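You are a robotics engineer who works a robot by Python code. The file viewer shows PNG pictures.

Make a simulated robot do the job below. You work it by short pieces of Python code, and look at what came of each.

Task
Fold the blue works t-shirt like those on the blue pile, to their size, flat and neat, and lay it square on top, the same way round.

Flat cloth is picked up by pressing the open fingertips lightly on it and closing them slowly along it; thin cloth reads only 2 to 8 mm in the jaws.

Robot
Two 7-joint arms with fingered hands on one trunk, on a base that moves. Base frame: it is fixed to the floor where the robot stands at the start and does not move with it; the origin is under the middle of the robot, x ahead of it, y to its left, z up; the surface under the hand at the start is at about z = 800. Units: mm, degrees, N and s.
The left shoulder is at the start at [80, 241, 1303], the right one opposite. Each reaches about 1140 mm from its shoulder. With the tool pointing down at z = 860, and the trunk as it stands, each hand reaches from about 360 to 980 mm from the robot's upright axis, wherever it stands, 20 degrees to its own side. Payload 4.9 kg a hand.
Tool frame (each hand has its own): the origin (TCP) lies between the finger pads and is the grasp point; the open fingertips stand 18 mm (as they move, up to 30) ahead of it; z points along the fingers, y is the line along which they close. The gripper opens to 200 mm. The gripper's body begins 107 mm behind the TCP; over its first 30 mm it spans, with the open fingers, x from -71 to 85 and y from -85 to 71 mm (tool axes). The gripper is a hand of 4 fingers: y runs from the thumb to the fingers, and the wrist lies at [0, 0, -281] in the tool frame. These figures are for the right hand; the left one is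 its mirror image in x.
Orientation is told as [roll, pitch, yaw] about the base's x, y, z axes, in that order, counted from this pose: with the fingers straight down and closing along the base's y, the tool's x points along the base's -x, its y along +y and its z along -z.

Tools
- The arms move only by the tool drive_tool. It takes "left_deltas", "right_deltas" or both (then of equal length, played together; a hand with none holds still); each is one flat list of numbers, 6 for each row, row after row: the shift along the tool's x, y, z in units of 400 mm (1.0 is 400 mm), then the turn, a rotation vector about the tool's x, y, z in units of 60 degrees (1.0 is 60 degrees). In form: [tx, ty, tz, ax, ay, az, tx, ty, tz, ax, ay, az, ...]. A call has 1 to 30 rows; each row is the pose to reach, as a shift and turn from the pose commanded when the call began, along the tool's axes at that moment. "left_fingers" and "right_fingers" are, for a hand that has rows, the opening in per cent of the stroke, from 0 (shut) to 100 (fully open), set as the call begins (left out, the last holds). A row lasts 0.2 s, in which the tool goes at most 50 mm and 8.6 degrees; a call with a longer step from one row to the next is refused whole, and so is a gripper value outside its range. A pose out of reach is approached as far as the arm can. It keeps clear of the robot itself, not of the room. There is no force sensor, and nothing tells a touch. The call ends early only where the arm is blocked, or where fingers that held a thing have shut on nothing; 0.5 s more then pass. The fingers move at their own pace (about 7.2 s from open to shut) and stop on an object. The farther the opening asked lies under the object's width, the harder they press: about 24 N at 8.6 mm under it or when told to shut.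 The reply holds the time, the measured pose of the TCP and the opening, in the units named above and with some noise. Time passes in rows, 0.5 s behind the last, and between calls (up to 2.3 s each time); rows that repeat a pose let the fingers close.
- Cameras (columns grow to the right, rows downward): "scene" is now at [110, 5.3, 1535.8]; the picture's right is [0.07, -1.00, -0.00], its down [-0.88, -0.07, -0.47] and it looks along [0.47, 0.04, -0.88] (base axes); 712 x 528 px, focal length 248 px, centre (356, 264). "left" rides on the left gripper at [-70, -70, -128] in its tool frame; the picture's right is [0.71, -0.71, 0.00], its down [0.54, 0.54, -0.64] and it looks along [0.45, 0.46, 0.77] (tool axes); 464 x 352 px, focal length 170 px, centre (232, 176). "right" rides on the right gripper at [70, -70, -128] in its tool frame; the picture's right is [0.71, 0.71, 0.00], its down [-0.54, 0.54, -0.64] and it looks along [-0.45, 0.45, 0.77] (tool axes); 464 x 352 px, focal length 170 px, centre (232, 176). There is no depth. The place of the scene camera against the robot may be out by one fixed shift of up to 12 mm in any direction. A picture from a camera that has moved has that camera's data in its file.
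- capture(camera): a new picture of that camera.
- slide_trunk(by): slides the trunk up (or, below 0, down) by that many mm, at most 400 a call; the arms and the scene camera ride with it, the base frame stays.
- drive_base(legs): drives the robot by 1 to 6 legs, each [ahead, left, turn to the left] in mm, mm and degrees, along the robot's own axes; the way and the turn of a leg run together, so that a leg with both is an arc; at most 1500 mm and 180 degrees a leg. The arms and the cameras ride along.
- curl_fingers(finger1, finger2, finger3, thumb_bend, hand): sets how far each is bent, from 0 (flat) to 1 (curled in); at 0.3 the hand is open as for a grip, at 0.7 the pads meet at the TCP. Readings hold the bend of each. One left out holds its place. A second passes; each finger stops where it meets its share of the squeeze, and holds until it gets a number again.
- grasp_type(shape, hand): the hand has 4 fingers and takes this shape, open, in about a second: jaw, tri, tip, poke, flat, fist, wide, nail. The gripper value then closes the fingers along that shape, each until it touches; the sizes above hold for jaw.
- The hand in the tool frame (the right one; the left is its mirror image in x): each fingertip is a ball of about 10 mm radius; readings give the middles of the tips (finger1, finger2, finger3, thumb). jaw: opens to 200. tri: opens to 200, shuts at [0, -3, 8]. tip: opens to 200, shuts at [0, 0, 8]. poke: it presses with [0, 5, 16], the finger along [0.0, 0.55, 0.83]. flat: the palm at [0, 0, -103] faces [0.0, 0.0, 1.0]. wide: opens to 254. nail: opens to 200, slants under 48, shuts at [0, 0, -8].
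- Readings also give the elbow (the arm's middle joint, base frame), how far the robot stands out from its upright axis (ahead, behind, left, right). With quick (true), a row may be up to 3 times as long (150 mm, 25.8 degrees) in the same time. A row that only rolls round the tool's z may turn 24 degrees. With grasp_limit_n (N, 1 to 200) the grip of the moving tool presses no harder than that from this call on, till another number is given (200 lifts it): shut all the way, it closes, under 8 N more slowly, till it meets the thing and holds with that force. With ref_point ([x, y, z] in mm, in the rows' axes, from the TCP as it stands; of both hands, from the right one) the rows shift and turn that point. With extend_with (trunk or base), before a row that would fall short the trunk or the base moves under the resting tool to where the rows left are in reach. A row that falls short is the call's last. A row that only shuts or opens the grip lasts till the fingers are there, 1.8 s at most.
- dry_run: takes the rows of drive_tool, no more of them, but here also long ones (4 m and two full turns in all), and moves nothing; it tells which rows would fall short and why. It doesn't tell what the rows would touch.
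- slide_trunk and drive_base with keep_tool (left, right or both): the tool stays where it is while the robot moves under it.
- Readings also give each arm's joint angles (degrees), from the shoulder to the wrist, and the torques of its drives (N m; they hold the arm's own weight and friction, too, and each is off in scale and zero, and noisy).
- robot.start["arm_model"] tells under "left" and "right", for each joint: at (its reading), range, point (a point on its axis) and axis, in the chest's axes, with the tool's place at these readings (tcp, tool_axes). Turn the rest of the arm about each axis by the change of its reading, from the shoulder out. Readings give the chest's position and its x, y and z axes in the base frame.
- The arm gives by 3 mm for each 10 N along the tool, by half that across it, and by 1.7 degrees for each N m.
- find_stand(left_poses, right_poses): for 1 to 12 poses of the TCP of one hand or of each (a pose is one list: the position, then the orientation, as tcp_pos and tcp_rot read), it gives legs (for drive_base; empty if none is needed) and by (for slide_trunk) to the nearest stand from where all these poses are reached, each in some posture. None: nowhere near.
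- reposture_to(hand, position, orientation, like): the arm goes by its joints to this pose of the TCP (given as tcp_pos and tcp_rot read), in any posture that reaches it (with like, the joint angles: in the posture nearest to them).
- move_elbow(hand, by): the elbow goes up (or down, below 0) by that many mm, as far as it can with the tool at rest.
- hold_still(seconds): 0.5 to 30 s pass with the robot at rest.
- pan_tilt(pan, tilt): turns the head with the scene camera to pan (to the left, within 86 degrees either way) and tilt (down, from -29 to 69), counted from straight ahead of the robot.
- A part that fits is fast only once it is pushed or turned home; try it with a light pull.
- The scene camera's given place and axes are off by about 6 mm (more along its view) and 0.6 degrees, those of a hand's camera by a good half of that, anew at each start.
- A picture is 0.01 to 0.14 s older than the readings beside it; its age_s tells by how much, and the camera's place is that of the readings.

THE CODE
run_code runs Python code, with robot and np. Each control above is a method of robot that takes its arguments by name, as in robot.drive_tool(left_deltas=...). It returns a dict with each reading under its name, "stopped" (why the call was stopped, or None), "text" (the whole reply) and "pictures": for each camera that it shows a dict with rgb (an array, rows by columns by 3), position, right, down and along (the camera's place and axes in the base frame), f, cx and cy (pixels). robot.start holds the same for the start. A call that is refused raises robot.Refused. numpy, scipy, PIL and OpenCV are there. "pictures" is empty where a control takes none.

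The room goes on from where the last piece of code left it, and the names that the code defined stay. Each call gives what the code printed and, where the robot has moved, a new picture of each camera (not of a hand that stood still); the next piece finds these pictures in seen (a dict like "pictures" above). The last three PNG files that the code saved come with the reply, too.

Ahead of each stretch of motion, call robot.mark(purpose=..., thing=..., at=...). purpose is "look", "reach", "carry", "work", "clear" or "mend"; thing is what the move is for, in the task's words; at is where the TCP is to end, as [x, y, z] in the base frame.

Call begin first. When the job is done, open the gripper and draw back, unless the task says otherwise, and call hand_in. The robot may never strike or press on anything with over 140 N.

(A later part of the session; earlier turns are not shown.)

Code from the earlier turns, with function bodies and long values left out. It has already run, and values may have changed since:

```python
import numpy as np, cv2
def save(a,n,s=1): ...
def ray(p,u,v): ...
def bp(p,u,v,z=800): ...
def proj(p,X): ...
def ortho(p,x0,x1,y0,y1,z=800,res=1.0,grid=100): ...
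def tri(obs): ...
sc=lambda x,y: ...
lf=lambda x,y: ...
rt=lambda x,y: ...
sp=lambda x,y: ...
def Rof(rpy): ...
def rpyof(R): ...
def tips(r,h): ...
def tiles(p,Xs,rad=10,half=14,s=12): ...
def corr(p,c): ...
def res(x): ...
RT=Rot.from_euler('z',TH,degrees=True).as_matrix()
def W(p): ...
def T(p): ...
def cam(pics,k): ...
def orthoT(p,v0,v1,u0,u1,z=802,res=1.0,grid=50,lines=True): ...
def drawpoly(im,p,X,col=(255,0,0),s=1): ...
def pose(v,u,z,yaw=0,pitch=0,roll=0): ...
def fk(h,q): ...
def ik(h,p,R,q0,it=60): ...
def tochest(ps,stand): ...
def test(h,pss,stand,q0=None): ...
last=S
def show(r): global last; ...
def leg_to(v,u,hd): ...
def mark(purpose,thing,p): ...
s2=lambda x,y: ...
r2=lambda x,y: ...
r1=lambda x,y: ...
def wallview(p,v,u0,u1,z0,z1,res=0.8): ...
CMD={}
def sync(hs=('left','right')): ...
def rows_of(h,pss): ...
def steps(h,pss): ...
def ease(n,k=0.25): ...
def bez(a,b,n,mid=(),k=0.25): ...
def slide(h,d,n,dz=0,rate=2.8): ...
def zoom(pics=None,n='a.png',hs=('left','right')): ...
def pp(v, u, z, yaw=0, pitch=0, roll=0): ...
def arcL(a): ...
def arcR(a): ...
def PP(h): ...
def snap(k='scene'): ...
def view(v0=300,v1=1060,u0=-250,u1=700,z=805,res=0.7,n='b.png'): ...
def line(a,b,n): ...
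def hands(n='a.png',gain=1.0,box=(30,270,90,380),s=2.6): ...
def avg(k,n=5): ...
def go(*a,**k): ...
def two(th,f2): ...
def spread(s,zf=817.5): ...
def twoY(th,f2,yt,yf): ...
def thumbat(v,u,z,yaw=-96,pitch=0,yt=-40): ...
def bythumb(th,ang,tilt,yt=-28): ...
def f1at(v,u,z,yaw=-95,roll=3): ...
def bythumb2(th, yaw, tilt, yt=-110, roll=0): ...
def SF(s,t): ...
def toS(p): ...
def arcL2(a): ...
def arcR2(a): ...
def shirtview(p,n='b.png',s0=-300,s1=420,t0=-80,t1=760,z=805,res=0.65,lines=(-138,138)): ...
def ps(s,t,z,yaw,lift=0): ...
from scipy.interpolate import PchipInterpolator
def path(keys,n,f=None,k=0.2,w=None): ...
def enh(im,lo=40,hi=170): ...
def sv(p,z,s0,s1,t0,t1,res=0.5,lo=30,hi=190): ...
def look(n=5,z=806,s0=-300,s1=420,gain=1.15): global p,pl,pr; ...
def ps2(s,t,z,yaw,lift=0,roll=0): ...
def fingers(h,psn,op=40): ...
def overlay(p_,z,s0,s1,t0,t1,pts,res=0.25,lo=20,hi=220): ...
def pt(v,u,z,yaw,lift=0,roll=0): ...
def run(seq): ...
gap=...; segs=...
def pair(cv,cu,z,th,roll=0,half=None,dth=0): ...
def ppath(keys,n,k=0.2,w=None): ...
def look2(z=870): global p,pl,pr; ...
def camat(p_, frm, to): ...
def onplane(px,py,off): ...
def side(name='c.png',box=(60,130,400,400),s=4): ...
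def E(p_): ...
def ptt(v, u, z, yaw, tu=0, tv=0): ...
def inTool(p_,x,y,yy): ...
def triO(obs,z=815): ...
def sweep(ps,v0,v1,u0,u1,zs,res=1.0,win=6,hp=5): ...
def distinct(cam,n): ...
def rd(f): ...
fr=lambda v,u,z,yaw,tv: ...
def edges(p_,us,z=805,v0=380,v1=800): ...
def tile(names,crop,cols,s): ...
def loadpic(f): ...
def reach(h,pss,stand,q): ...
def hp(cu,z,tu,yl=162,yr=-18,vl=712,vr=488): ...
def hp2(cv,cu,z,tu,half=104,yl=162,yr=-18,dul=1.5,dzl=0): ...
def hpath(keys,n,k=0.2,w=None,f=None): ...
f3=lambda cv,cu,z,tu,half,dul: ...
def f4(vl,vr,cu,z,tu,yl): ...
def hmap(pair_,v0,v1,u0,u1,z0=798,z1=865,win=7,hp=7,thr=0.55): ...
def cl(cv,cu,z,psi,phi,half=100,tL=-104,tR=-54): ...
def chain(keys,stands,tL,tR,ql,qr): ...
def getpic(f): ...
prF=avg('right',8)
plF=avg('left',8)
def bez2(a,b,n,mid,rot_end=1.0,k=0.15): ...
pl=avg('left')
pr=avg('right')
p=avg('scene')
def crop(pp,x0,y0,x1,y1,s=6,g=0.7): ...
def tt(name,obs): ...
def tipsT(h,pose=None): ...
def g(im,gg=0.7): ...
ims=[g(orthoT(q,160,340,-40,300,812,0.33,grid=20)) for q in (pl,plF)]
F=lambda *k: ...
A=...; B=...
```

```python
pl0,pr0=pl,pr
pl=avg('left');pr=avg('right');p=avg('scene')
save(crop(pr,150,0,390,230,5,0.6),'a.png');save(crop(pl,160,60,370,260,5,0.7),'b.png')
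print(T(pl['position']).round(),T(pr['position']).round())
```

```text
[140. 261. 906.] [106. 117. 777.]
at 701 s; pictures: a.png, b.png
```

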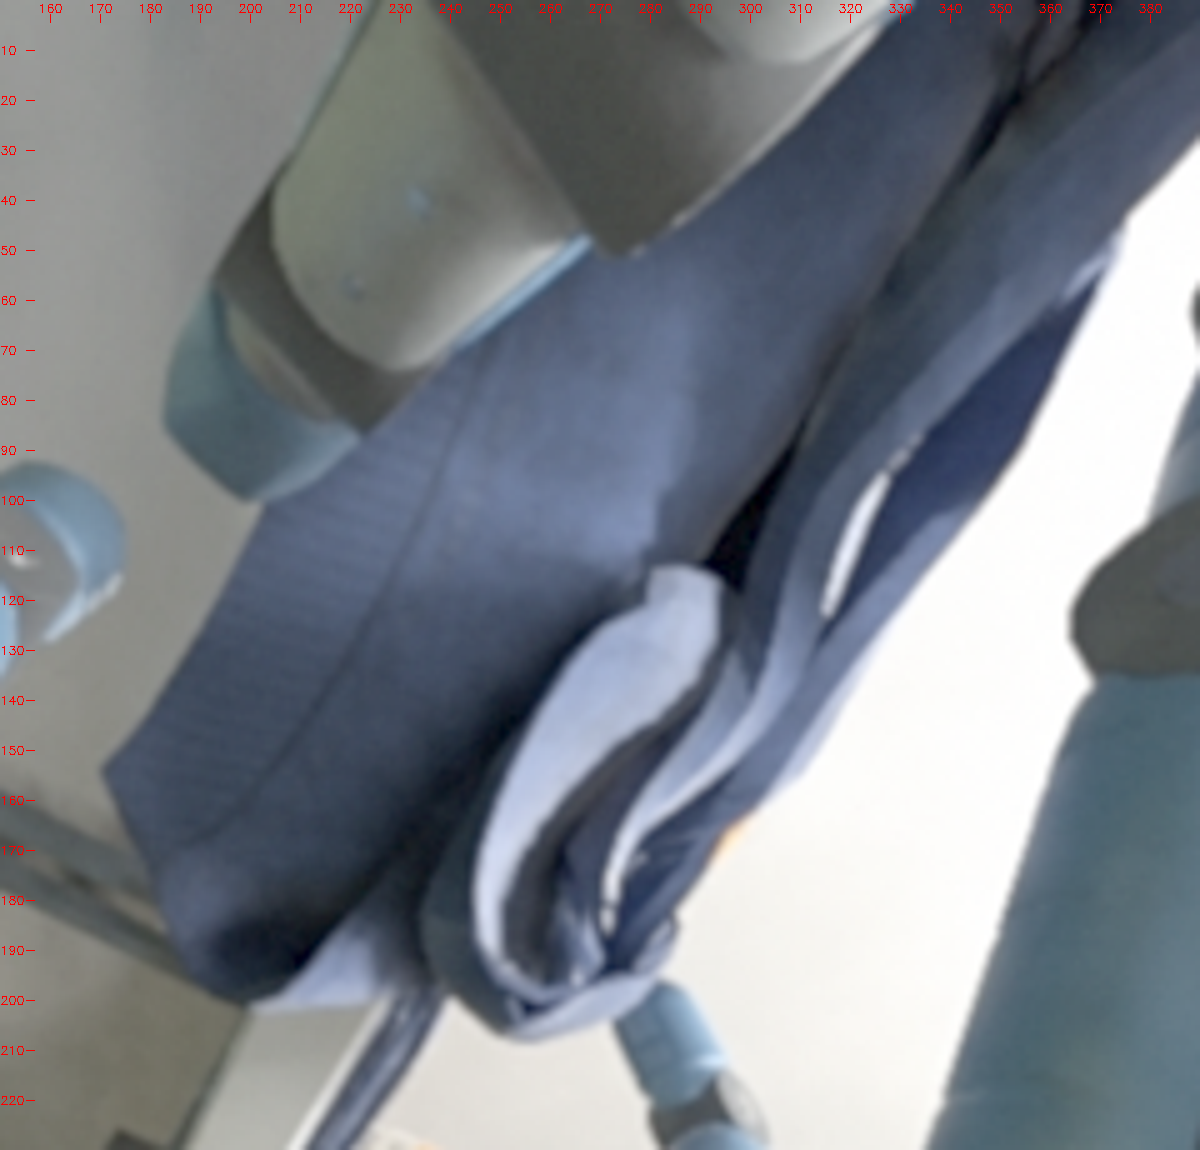

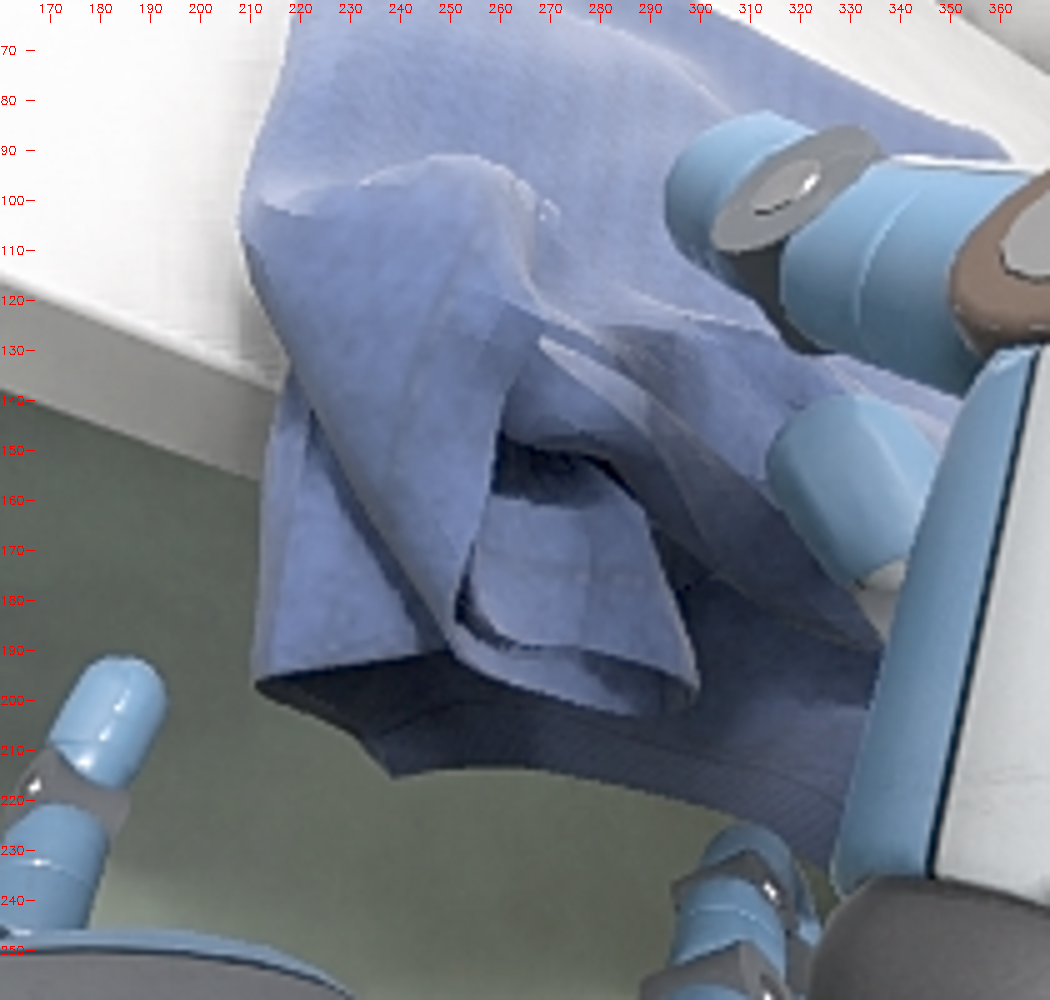

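```python
tt('R collar tip',[(pr0,202,109),(pr,170.5,153.5)])
tt('R shoulder',[(pr0,219,138),(pr,198,201)])
tt('R flap curl',[(pr0,273,79),(pr,287,114)])
tt('R hem side',[(pr0,254,147),(pr,256,208)])
tt('L shoulder',[(pl0,223,133),(pl,211,197)])
tt('L collar tip',[(pl0,240,160),(pl,238.5,215)])
tt('L hem side low',[(pl0,250,125),(pl,250.5,189)])
tt('L hem pt',[(pl0,259,83),(pl,268,128)])
tt('L hem pt2',[(pl0,255,99),(pl,260,146)])
tt('L lip top',[(pl0,252,61),(pl,254,91)])
tt('L lip corner',[(pl0,223,69),(pl,209,103)])
# neckline: curve match between left and right cameras
def curve_match(pa,pts_a,pb,pts_b):
    B_=np.concatenate([np.linspace(a,b,20) for a,b in zip(pts_b,pts_b[1:])])
    for (x,y) in pts_a:
        best=min(((np.linalg.norm(B_-proj(pb,bp(pa,x,y,z)),axis=1).min(),z) for z in np.arange(700,830,0.5)))
        print((x,y),T(bp(pa,x,y,best[1])).round(),round(best[0],1))
curve_match(pl,[(300,221),(320,229),(326,233)],pr,[(170.5,153.5),(182,140),(195,117),(203,101),(222,87)])
for z in (790,800,810,820,830): print(z,T(bp(pl,230,156,z)).round(),T(bp(pl,257,165,z)).round(),T(bp(pl,217,130,z)).round())
```

```text
R collar tip [221.  26. 731.] [array([-0.4, -0.3]), array([0.7, 0.5])]
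R shoulder [203.   9. 769.] [array([-0.1, -0.1]), array([0.2, 0.1])]
R flap curl [230.  95. 797.] [array([ 0., -0.]), array([-0.,  0.])]
R hem side [223.  12. 818.] [array([ 0.6, -0. ]), array([-1.,  0.])]
L shoulder [212. 233. 775.] [array([0., 0.]), array([-0.1, -0. ])]
L collar tip [228. 183. 722.] [array([0.3, 0. ]), array([-0.3, -0. ])]
L hem side low [216. 206. 801.] [array([-0.6,  0. ]), array([0.9, 0. ])]
L hem pt [245. 216. 840.] [array([ 0.2, -0.1]), array([-0.3,  0.1])]
L hem pt2 [250. 209. 818.] [array([ 0., -0.]), array([-0.,  0.])]
L lip top [271. 231. 848.] [array([-0.5,  0.1]), array([ 0.9, -0.1])]
L lip corner [262. 260. 828.] [array([-0.1, -0. ]), array([0.1, 0.1])]
(300, 221) [237.  97. 736.] 24.1
(320, 229) [233.  65. 738.] 0.3
(326, 233) [231.  53. 736.] 0.2
790 [253. 226. 790.] [255. 196. 790.] [282. 244. 790.]
800 [244. 229. 800.] [245. 201. 800.] [270. 245. 800.]
810 [234. 232. 810.] [235. 207. 810.] [258. 247. 810.]
820 [224. 235. 820.] [225. 213. 820.] [245. 248. 820.]
830 [214. 238. 830.] [215. 218. 830.] [233. 250. 830.]
at 701 s; pictures: none, as the robot has not moved
```

```python
curve_match(pl,[(250,213.5),(262,213.5),(275,215.5),(290,218.5),(305,223),(320,229)],pl0,[(240,160),(252,159.5),(262,160.5),(272,163),(282,167),(292,172),(302,177),(312,183),(318,188)])
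def G(vL,uL,zL,pL,tL_,vR,uR,zR):
    return cl(vL,uL,zL,0,pL,0,tL=tL_,tR=-111)[0],cl(vR,uR,zR,0,76,0,tL=69,tR=-111)[1]
for k,op in (((249,222,787,76,69,249,26,787),140),((276,232,780,88,63,265,28,789),160),((276,232,780,84,63,265,28,789),160),((262,240,795,82,66,258,30,795),110),((248,242,803,76,69,250,32,800),85)):
    A,B=G(*k);S=T(segs('left',A,op));S2=T(segs('right',B,min(op,140)))
    print(k,gap(A,B,op));print('  L tips',S[[0,12,24,36]].round().tolist(),'inner link',S[[12,14,16,18,20]].round().tolist(),S[[0,2,4]].round().tolist());print('  R tips',S2[[0,12,24,36]].round().tolist())
```

```text
(250, 213.5) [233. 168. 726.] 0.1
(262, 213.5) [236. 153. 730.] 0.1
(275, 215.5) [236. 136. 734.] 0.1
(290, 218.5) [239. 110. 732.] 0.1
(305, 223) [241.  80. 728.] 0.1
(320, 229) [241.  49. 724.] 0.2
(249, 222, 787, 76, 69, 249, 26, 787) 37.0
  L tips [[215.0, 86.0, 742.0], [240.0, 358.0, 843.0], [230.0, 251.0, 715.0], [266.0, 193.0, 860.0]] inner link [[240.0, 358.0, 843.0], [224.0, 343.0, 841.0], [207.0, 327.0, 839.0], [190.0, 312.0, 837.0], [173.0, 297.0, 835.0]] [[215.0, 86.0, 742.0], [201.0, 101.0, 751.0], [187.0, 117.0, 761.0]]
  R tips [[240.0, 162.0, 843.0], [215.0, -110.0, 742.0], [266.0, -3.0, 860.0], [230.0, 55.0, 715.0]]
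(276, 232, 780, 88, 63, 265, 28, 789) 32.0
  L tips [[252.0, 102.0, 715.0], [256.0, 362.0, 847.0], [272.0, 273.0, 700.0], [278.0, 191.0, 860.0]] inner link [[256.0, 362.0, 847.0], [240.0, 347.0, 840.0], [224.0, 333.0, 833.0], [208.0, 318.0, 826.0], [192.0, 303.0, 819.0]] [[252.0, 102.0, 715.0], [236.0, 117.0, 723.0], [221.0, 131.0, 731.0]]
  R tips [[256.0, 164.0, 845.0], [231.0, -108.0, 744.0], [282.0, -1.0, 862.0], [246.0, 57.0, 717.0]]
(276, 232, 780, 84, 63, 265, 28, 789) 32.0
  L tips [[247.0, 102.0, 716.0], [261.0, 362.0, 848.0], [267.0, 273.0, 700.0], [283.0, 191.0, 860.0]] inner link [[261.0, 362.0, 848.0], [245.0, 347.0, 842.0], [228.0, 333.0, 837.0], [211.0, 318.0, 831.0], [195.0, 303.0, 825.0]] [[247.0, 102.0, 716.0], [232.0, 117.0, 726.0], [217.0, 131.0, 735.0]]
  R tips [[256.0, 164.0, 845.0], [231.0, -108.0, 744.0], [282.0, -1.0, 862.0], [246.0, 57.0, 717.0]]
(262, 240, 795, 82, 66, 258, 30, 795) 48.0
  L tips [[232.0, 107.0, 739.0], [248.0, 373.0, 857.0], [253.0, 266.0, 736.0], [269.0, 214.0, 854.0]] inner link [[248.0, 373.0, 857.0], [232.0, 358.0, 852.0], [215.0, 343.0, 848.0], [199.0, 328.0, 843.0], [182.0, 313.0, 839.0]] [[232.0, 107.0, 739.0], [217.0, 122.0, 748.0], [202.0, 137.0, 757.0]]
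  R tips [[249.0, 166.0, 851.0], [224.0, -106.0, 750.0], [272.0, 7.0, 854.0], [242.0, 53.0, 736.0]]
(248, 242, 803, 76, 69, 250, 32, 800) 53.0
  L tips [[214.0, 106.0, 758.0], [239.0, 378.0, 859.0], [235.0, 261.0, 756.0], [259.0, 223.0, 851.0]] inner link [[239.0, 378.0, 859.0], [223.0, 363.0, 857.0], [206.0, 347.0, 855.0], [189.0, 332.0, 853.0], [172.0, 317.0, 851.0]] [[214.0, 106.0, 758.0], [200.0, 121.0, 767.0], [186.0, 137.0, 777.0]]
  R tips [[241.0, 168.0, 856.0], [216.0, -104.0, 755.0], [261.0, 13.0, 848.0], [237.0, 51.0, 753.0]]
at 701 s; pictures: none, as the robot has not moved
```

```python
hmap([pl0,plF],220,330,100,270,z0=798,z1=865)
hmap([prF,p],220,330,-10,230,z0=798,z1=865)
# silhouette of the packet's top from the low right camera gives an upper bound
for (x,y) in [(285,183),(300,163),(312,153),(325,128),(345,103),(355,88),(373,47),(388,32)]:
    d=RT.T@ray(pr,x,y);o=T(pr['position'])
    print((x,y),[(o+d*(vv-o[0])/d[0]).round().tolist() for vv in (240,260,280,300)])
```

```text
260 250 240 230 220 210 200 190 180 170 160 150 140 130 120 110
320   .   .   .   .   .   .   .   .   .   .   .   .   .   .   .   .
310   .   .   .   .   .   .  61  48   .   .   .   .   .   .   .   .
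300   .  59   .   .   .  62  61  61   .   .   .   .   .   .   .   .
290   .   .   .   .   .  62  61  61   .   .   .   .   .   .  37  38
280   .   .  46   .   .  62  62   .   .   .   .   .  37  38  38  38
270   .   .  46  46   .   .   .   .   .   .   .  37  38  39  39  38
260   .   .   .   .   .   .   .   .   .   .   .  37  38  40  32  32
250   .   .   .   .   .   .  38  37  34  33   .  38  39  34  33  32
240   .   .  18  13  23  23  22   .   .   .   .  63   .  35  34   .
230   .   .  20  13  22   .   .   .   .  64  64   .   .   .   .   .
    220 210 200 190 180 170 160 150 140 130 120 110 100  90  80  70  60  50  40  30  20  10   0
320  15  13  11   .   .  16  19  19  18  19  21   .   .  61  63   .   .   .  13  10   5  25  25
310   .  16  15   .   .  18  21  20  19  20  21  21   .   .   .   .   .   .  14   8   5   .  30
300   .  20  19   .   .  61   .  22  20  21  21  23  23  21  15   .   .  18  13   9   9   .   .
290   .  24   .   .   .   .   .   .  21  22  22  25  25  23  20   .   .  15  11  11  12  12   8
280   .  29   .  19   .   .   .   .  23  23  23  24  25  23  21   .   .  14  13  12  13   .   6
270  35  34   .   .   .   .   .   .  23  24  23   8  20  19  17  15  16  16  15  14  12   .   2
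260   .   .   .   .   .   .   .   .   .  26  12  -2  12  16  16  16  16  18  18  18  14   .   .
250   .   .   .   .   .   .   .   .   .   .   .  -2  -2  15  13  11   7  17  18   .   .   .   .
240   .   .   .   .   .   .   .   .   .   .   .   0  -1  -2  -2   8   6   3   0  -2  -1  -2  -2
230  52  53  54   .   .   .   .   .   .   .   .   .   6   5   3   8  -2   5   5   5   8  -2  -2
(285, 183) [[240.0, 41.0, 832.0], [260.0, 30.0, 840.0], [280.0, 19.0, 848.0], [300.0, 7.0, 856.0]]
(300, 163) [[240.0, 65.0, 830.0], [260.0, 57.0, 838.0], [280.0, 49.0, 846.0], [300.0, 42.0, 854.0]]
(312, 153) [[240.0, 77.0, 833.0], [260.0, 71.0, 841.0], [280.0, 65.0, 849.0], [300.0, 59.0, 858.0]]
(325, 128) [[240.0, 97.0, 828.0], [260.0, 94.0, 835.0], [280.0, 91.0, 843.0], [300.0, 88.0, 851.0]]
(345, 103) [[240.0, 116.0, 827.0], [260.0, 116.0, 835.0], [280.0, 116.0, 843.0], [300.0, 115.0, 850.0]]
(355, 88) [[240.0, 125.0, 826.0], [260.0, 126.0, 834.0], [280.0, 128.0, 841.0], [300.0, 129.0, 848.0]]
(373, 47) [[240.0, 145.0, 819.0], [260.0, 149.0, 826.0], [280.0, 153.0, 832.0], [300.0, 157.0, 838.0]]
(388, 32) [[240.0, 152.0, 821.0], [260.0, 158.0, 827.0], [280.0, 163.0, 834.0], [300.0, 168.0, 841.0]]
at 701 s; pictures: none, as the robot has not moved
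```

```python
def G(vL,uL,zL,pL,tL_,vR,uR,zR,tR_):
    return cl(vL,uL,zL,0,pL,0,tL=tL_,tR=-111)[0],cl(vR,uR,zR,0,76,0,tL=69,tR=tR_)[1]
k0=(249,222,787,76,69,249,26,787,-111)
k1=(258,227,778,84,63,257,18,786,-117)
k2=(286,232,776,88,62,283,14,786,-119)
k3=(282,236,800,85,65,281,18,800,-117)
k4=(250,242,810,78,69,252,25,806,-112)
for k,op in ((k1,155),(k2,165),(k3,130),(k4,95)):
    A,B=G(*k);S=T(segs('left',A,op));S2=T(segs('right',B,op-15))
    print(k,gap(A,B,op));print('  L',S[[0,12,24,36]].round().tolist(),S[[2,4]].round().tolist());print('  R',S2[[0,12,24,36]].round().tolist(),S2[[2,4]].round().tolist())
A,B=hpath([k0,k1,k2],11,k=0.25,w=[0,0.5,1],f=G)
print(steps('left',A),steps('right',B))
mark('reach','blue works t-shirt',[250,124,807])
r=go(A,B,lf=165,rf=150)
pl=avg('left',3);pr=avg('right',3)
save(crop(pr,100,0,400,300,3,0.6),'a.png');save(crop(pl,120,60,400,320,3,0.7),'b.png')
```

```text
(258, 227, 778, 84, 63, 257, 18, 786, -117) 40.0
  L [[229.0, 97.0, 714.0], [243.0, 357.0, 846.0], [249.0, 267.0, 701.0], [265.0, 187.0, 856.0]] [[214.0, 112.0, 724.0], [199.0, 126.0, 733.0]]
  R [[252.0, 148.0, 856.0], [220.0, -112.0, 727.0], [273.0, -18.0, 855.0], [239.0, 54.0, 717.0]] [[235.0, 133.0, 852.0], [217.0, 119.0, 849.0]]
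(286, 232, 776, 88, 62, 283, 14, 786, -119) 44.0
  L [[262.0, 103.0, 708.0], [266.0, 361.0, 845.0], [282.0, 275.0, 694.0], [288.0, 189.0, 858.0]] [[246.0, 118.0, 717.0], [231.0, 132.0, 725.0]]
  R [[279.0, 142.0, 860.0], [245.0, -114.0, 723.0], [300.0, -27.0, 858.0], [264.0, 55.0, 714.0]] [[261.0, 127.0, 856.0], [244.0, 113.0, 852.0]]
(282, 236, 800, 85, 65, 281, 18, 800, -117) 52.0
  L [[255.0, 104.0, 740.0], [265.0, 368.0, 863.0], [275.0, 268.0, 732.0], [287.0, 204.0, 868.0]] [[240.0, 119.0, 749.0], [224.0, 134.0, 757.0]]
  R [[276.0, 148.0, 870.0], [244.0, -112.0, 741.0], [295.0, -13.0, 859.0], [265.0, 49.0, 742.0]] [[259.0, 133.0, 866.0], [241.0, 119.0, 863.0]]
(250, 242, 810, 78, 69, 252, 25, 806, -112) 59.0
  L [[218.0, 106.0, 763.0], [239.0, 378.0, 866.0], [238.0, 263.0, 758.0], [260.0, 221.0, 863.0]] [[203.0, 121.0, 772.0], [189.0, 137.0, 782.0]]
  R [[244.0, 160.0, 864.0], [217.0, -110.0, 758.0], [262.0, 6.0, 851.0], [240.0, 44.0, 761.0]] [[227.0, 145.0, 862.0], [210.0, 130.0, 860.0]]
(np.float64(7.5), np.float64(2.6)) (np.float64(7.0), np.float64(1.6))
t 703.7 stopped None base [-484.  123.] 0.4 chest z 1419.7
  left [277.5 231.7 776.1] [-87.6 -28.   88.8] w 163.0 q [28, 48, -131, 68, -50, -76, -72]
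  right [275.6  14.1 786.6] [ 74.   28.2 -97.7] w 148.6 q [42, 44, -123, 81, -47, -63, 145]
   left err [ 0.5 -0.3 -0.2] tips [-0.2, 91.3, 8.9] [-0.6, -91.9, 7.4] tau [0.45, 25.02, 9.69, 7.9, -1.32, -1.74, -0.45]
   right err [ 1.3  0.1 -1.6] tips [0.0, 84.9, 7.9] [-0.3, -84.3, 8.6] tau [0.69, 19.78, 11.22, 5.78, -1.53, -0.63, 0.04]
at 704 s; pictures: scene, right, left, a.png, b.png
```

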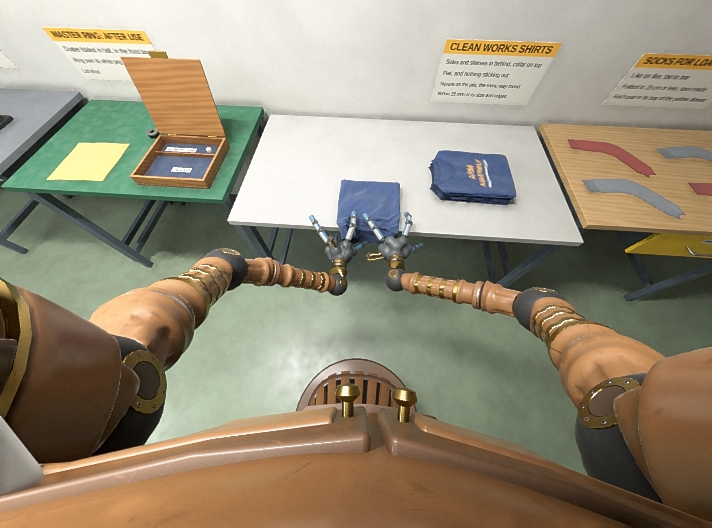

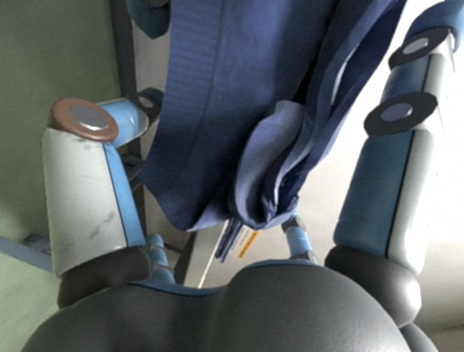

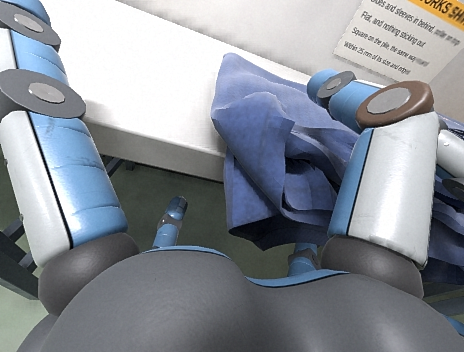

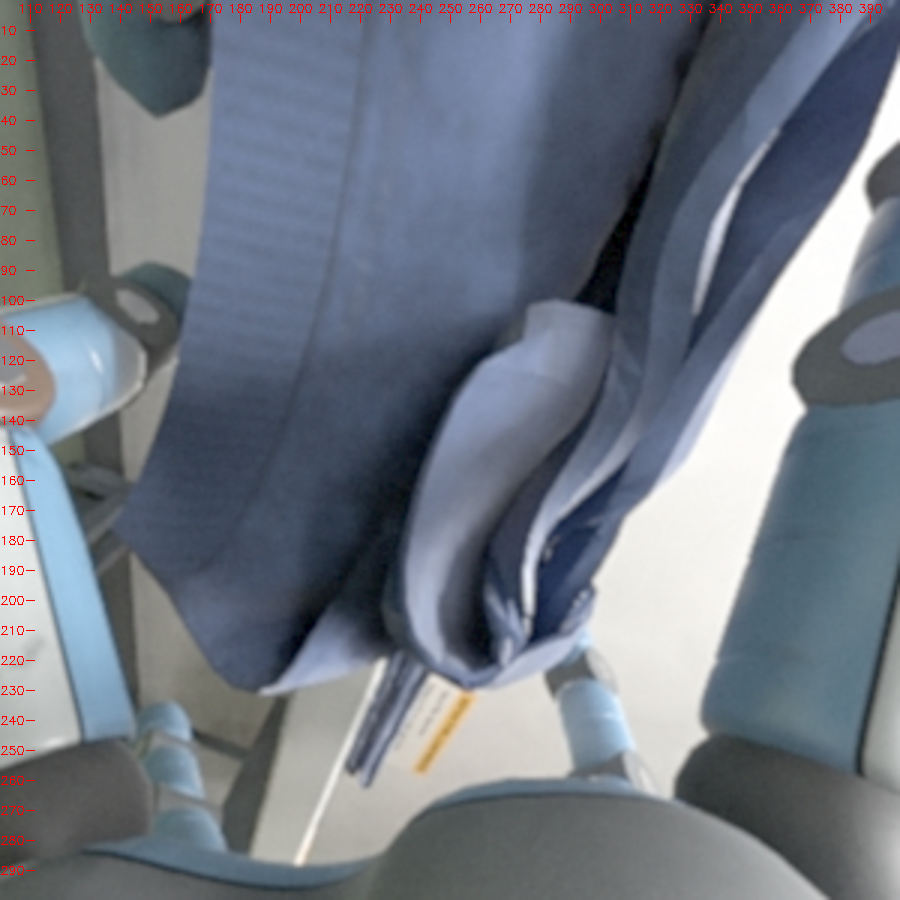

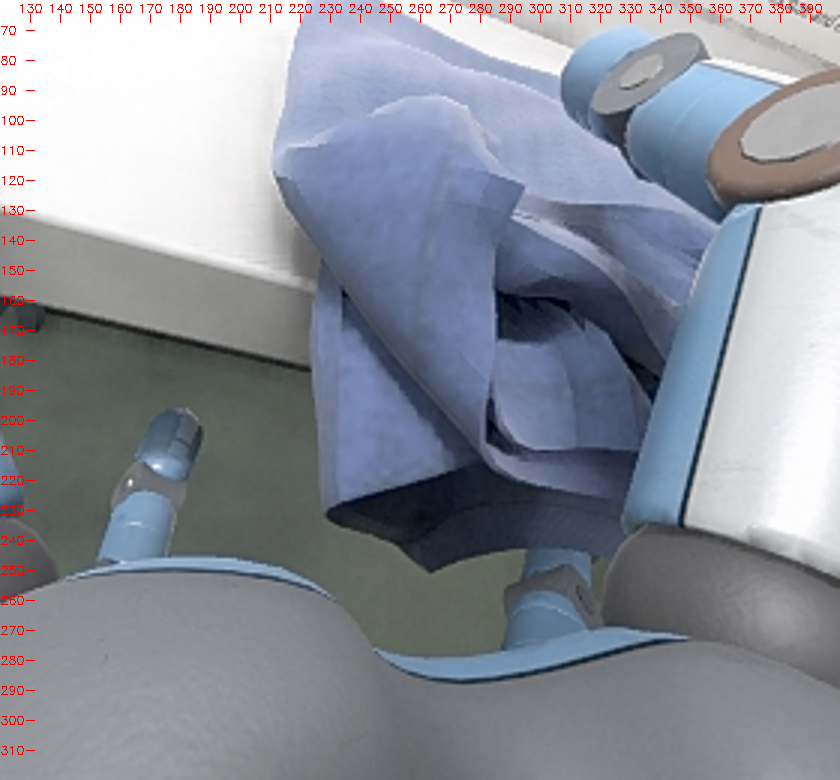

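```python
GR=lambda v,u,z,t: cl(v,u,z,0,76,0,tL=69,tR=t)[1]
keys=[(283,14,786,-119),(281,18,800,-117),(252,25,806,-112),(246,28,806,-111),(244,31,807,-111),(244,32,807,-111)]
I=PchipInterpolator([0,6,12.5,17,23,29],np.array(keys,float));B=[GR(*I(i)) for i in range(1,30)]
print(steps('right',B),min(gap(CMD['left'],b,100) for b in B))
```

```text
(L=None, Rr=None, lf=None, rf=None, dry=False, quiet=False, **kw)
(np.float64(6.2), np.float64(0.9)) 44.0
at 704 s; pictures: none, as the robot has not moved
```

```python
mark('reach','blue works t-shirt',[236,32,809])
r=go(None,B,rf=0)
pl=avg('left',3);pr=avg('right',3)
save(crop(pr,100,0,400,300,3,0.6),'a.png');save(crop(pl,120,60,464,320,3,0.7),'b.png')
```

```text
t 710.2 stopped None base [-484.  123.] 0.4 chest z 1420.1
  left [277.5 231.8 776.1] [-87.5 -28.   88.8] w 165.8 q [28, 47, -131, 68, -50, -76, -72]
  right [236.3  31.7 809.6] [ 75.3  20.3 -95.3] w 0.0 q [43, 46, -127, 89, -45, -70, 134]
   left err [ 0.5 -0.2 -0.2] tips [-0.2, 91.3, 8.9] [0.2, -92.6, 7.6] tau [-1.29, 23.84, 11.15, 8.44, -1.46, -1.73, -0.3]
   right err [ 1.  -0.3  0.4] tips [1.1, 8.1, 12.7] [0.3, -14.6, 10.5] tau [-0.16, 15.32, 9.37, 5.7, -0.57, 0.16, 0.04]
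at 710 s; pictures: scene, right, a.png, b.png
```

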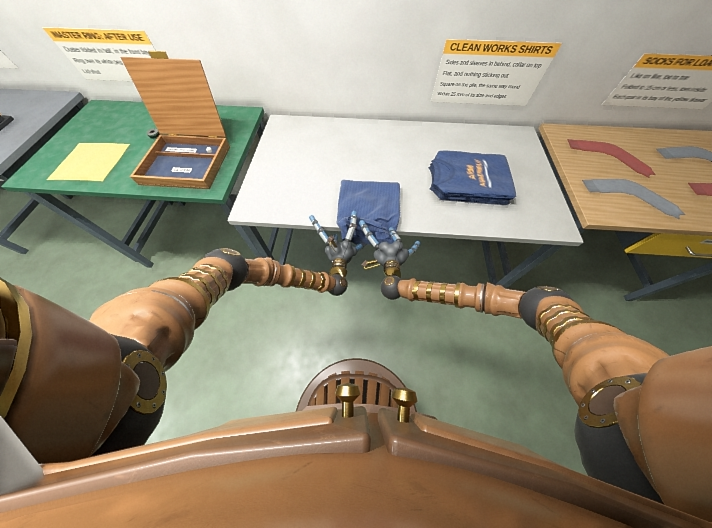

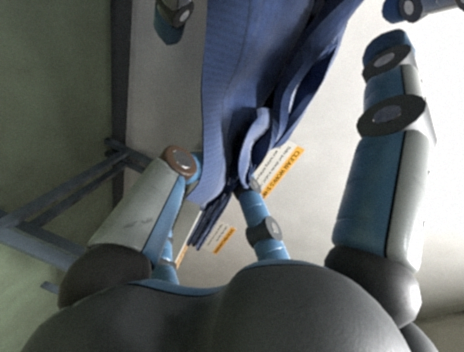

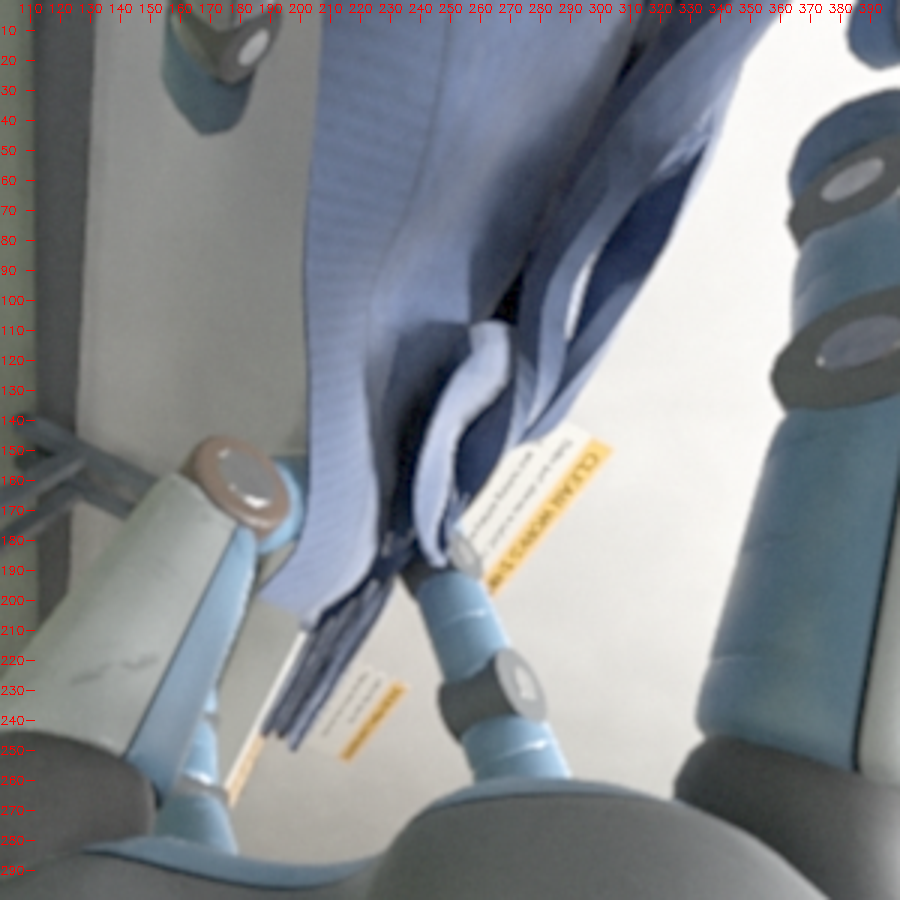

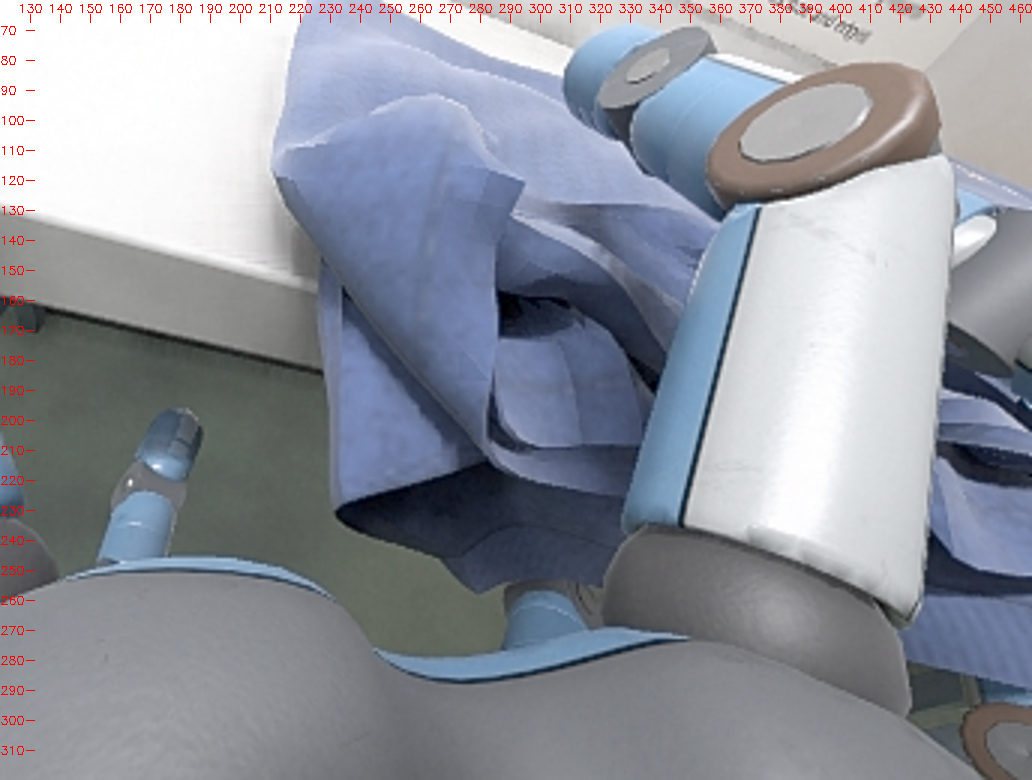

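```python
GL=lambda v,u,z,ph,t: cl(v,u,z,0,ph,0,tL=t,tR=-111)[0]
keys=[(286,232,776,88,62),(268,238,795,86,65),(251,243,808,82,67),(247,239,805,80,68),(244,215,803,78,69),(244,214,807,76,69)]
I=PchipInterpolator([0,6.5,12.5,17,23.5,30],np.array(keys,float));A=[GL(*I(i)) for i in range(1,31)]
print(steps('left',A),min(gap(a,CMD['right'],60) for a in A))
mark('reach','blue works t-shirt',[236,214,809])
r=go(A,None,lf=0)
pl=avg('left',3);pr=avg('right',3)
save(crop(pr,100,0,400,300,3,0.6),'a.png');save(crop(pl,120,60,464,320,3,0.7),'b.png')
```

```text
(np.float64(5.1), np.float64(0.8)) 29.0
t 716.7 stopped None base [-484.  123.] 0.4 chest z 1420.1
  left [236.  213.9 809.4] [-75.3 -20.4  84.8] w 0.0 q [37, 52, -131, 89, -39, -75, -81]
  right [236.3  32.  809.6] [ 75.3  20.3 -95.3] w 0.0 q [43, 46, -127, 89, -45, -70, 134]
   left err [ 0.7 -0.1  0.2] tips [-0.1, 8.7, 12.0] [0.0, -16.1, 10.3] tau [-0.72, 22.35, 12.57, 9.15, -1.61, -1.28, -0.29]
   right err [1.  0.  0.4] tips [1.1, 8.1, 12.7] [0.3, -14.6, 10.5] tau [-0.08, 14.83, 9.39, 5.71, -0.65, 0.25, -0.03]
at 717 s; pictures: scene, left, a.png, b.png
```

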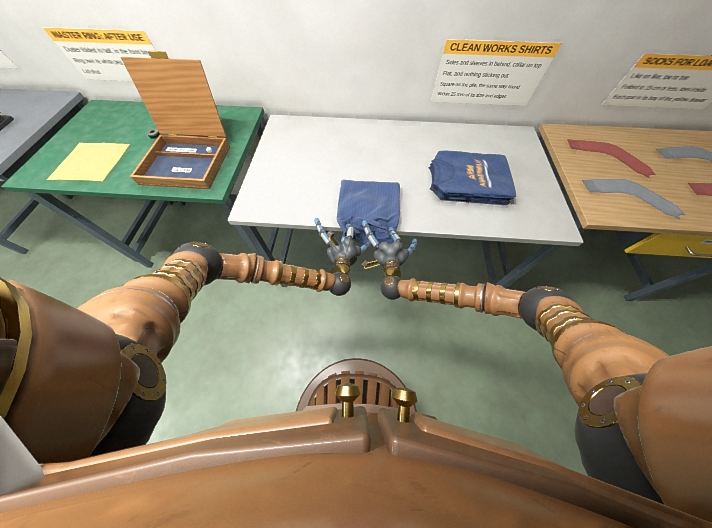

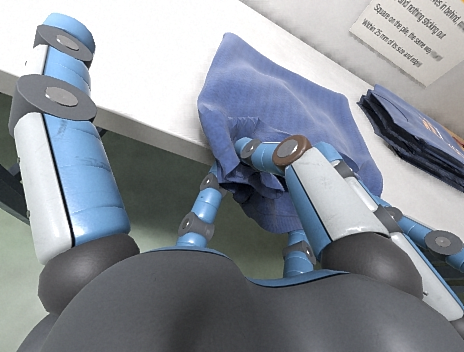

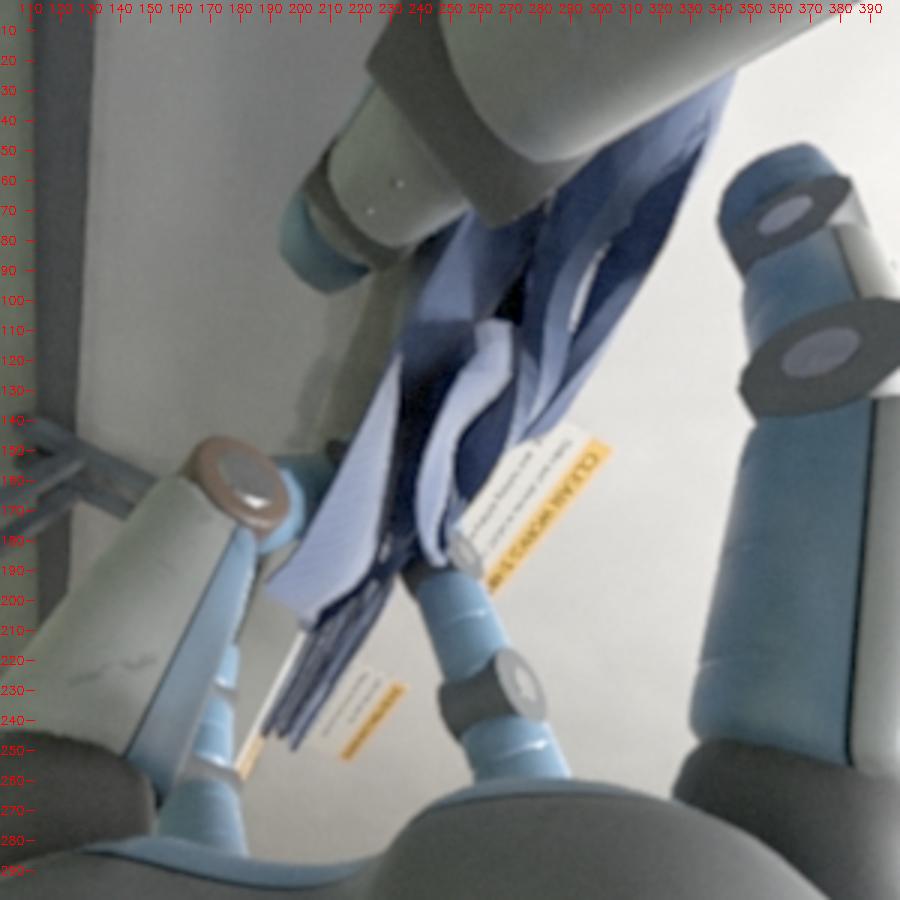

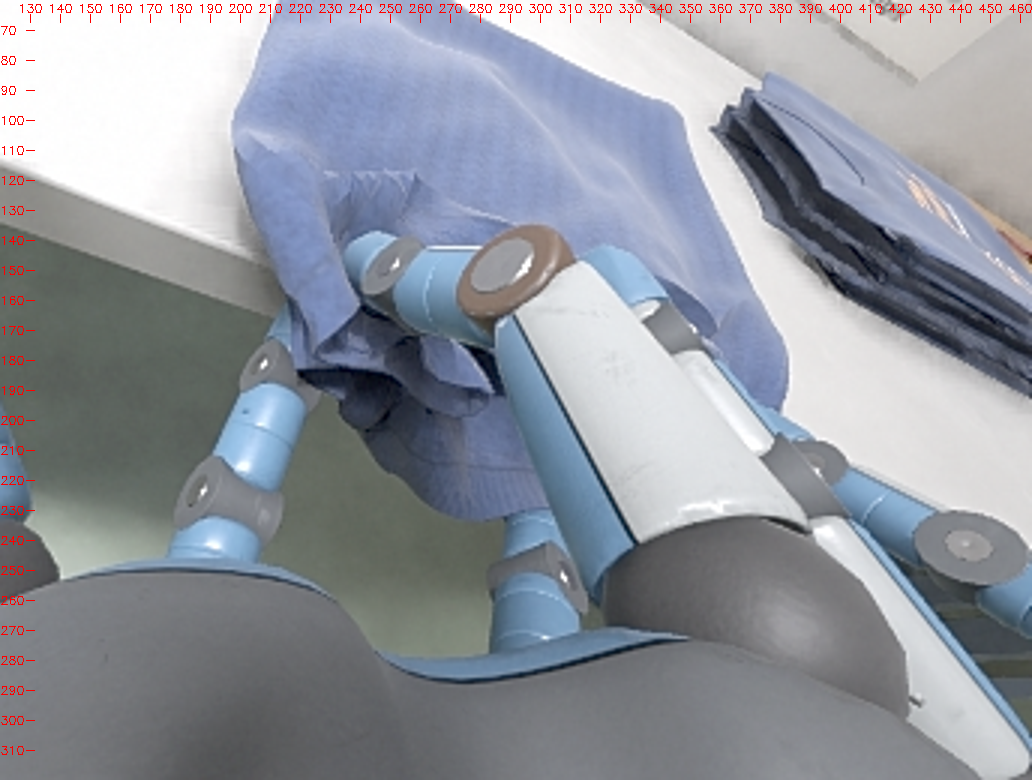

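```python
keys=[(244,123,807,0,76,91),(245,123,865,0,64,92),(275,123,965,0,38,93),(325,121,1060,0,14,94),(350,115,1130,3,2,94)]
A,B=hpath(keys,24,k=0.25,w=[0,0.2,0.48,0.76,1],f=F)
go(A,B,dry=True)
ql=np.array(last['left_joint angles'],float);qr=np.array(last['right_joint angles'],float)
print(last['chest position'],T(last['chest position']))
```

```text
[(np.float64(21.4), np.float64(5.2)), (np.float64(21.5), np.float64(5.2))]
every row is in reach
left fingertips at the last pose, as now bent (base frame): [[482.0, 161.0, 1141.0], [392.0, 68.0, 1126.0], [318.0, -33.0, 1134.0], [411.0, 52.0, 1129.0]]
right fingertips at the last pose, as now bent (base frame): [[413.0, -27.0, 1132.0], [345.0, -120.0, 1126.0], [263.0, -203.0, 1129.0], [326.0, -106.0, 1127.0]]
[-400.4, 295.0, 1420.1] [-482.28775993  121.4235423  1420.1       ]
at 717 s; pictures: scene
```

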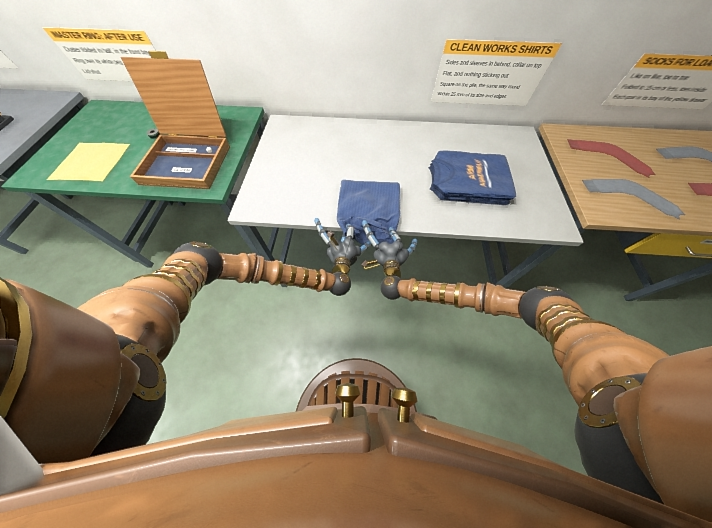

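```python
mark('carry','blue works t-shirt',[350,115,1139])
r=go(A,B)
pl=avg('left',3);pr=avg('right',3);p=avg('scene',3)
save(g(pl['rgb']),'a.png',2);save(g(pr['rgb']),'b.png',2);save(crop(p,280,80,460,260,5,0.7),'c.png')
```

```text
t 722.2 stopped None base [-484.  123.] 0.4 chest z 1419.0
  left [ 346.2  208.5 1138. ] [-2.  -0.8 71.8] w 0.0 q [22, 89, -88, 70, 86, -90, -150]
  right [ 356.3   20.6 1137.4] [   1.8    0.9 -107.9] w 0.0 q [22, 84, -79, 69, 78, -96, 64]
   left err [ 1.5 -0.3 -1. ] tips [-0.8, 10.6, 12.9] [0.1, -13.6, 9.0] tau [-0.9, 39.3, 16.88, 3.57, -0.1, -0.29, -0.43]
   right err [ 1.7 -0.6 -1.6] tips [-0.3, 6.2, 12.7] [-0.1, -15.5, 10.1] tau [0.94, 36.7, 15.39, 1.2, -0.07, 0.17, 0.07]
at 725 s; pictures: scene, right, left, a.png, b.png, c.png
```

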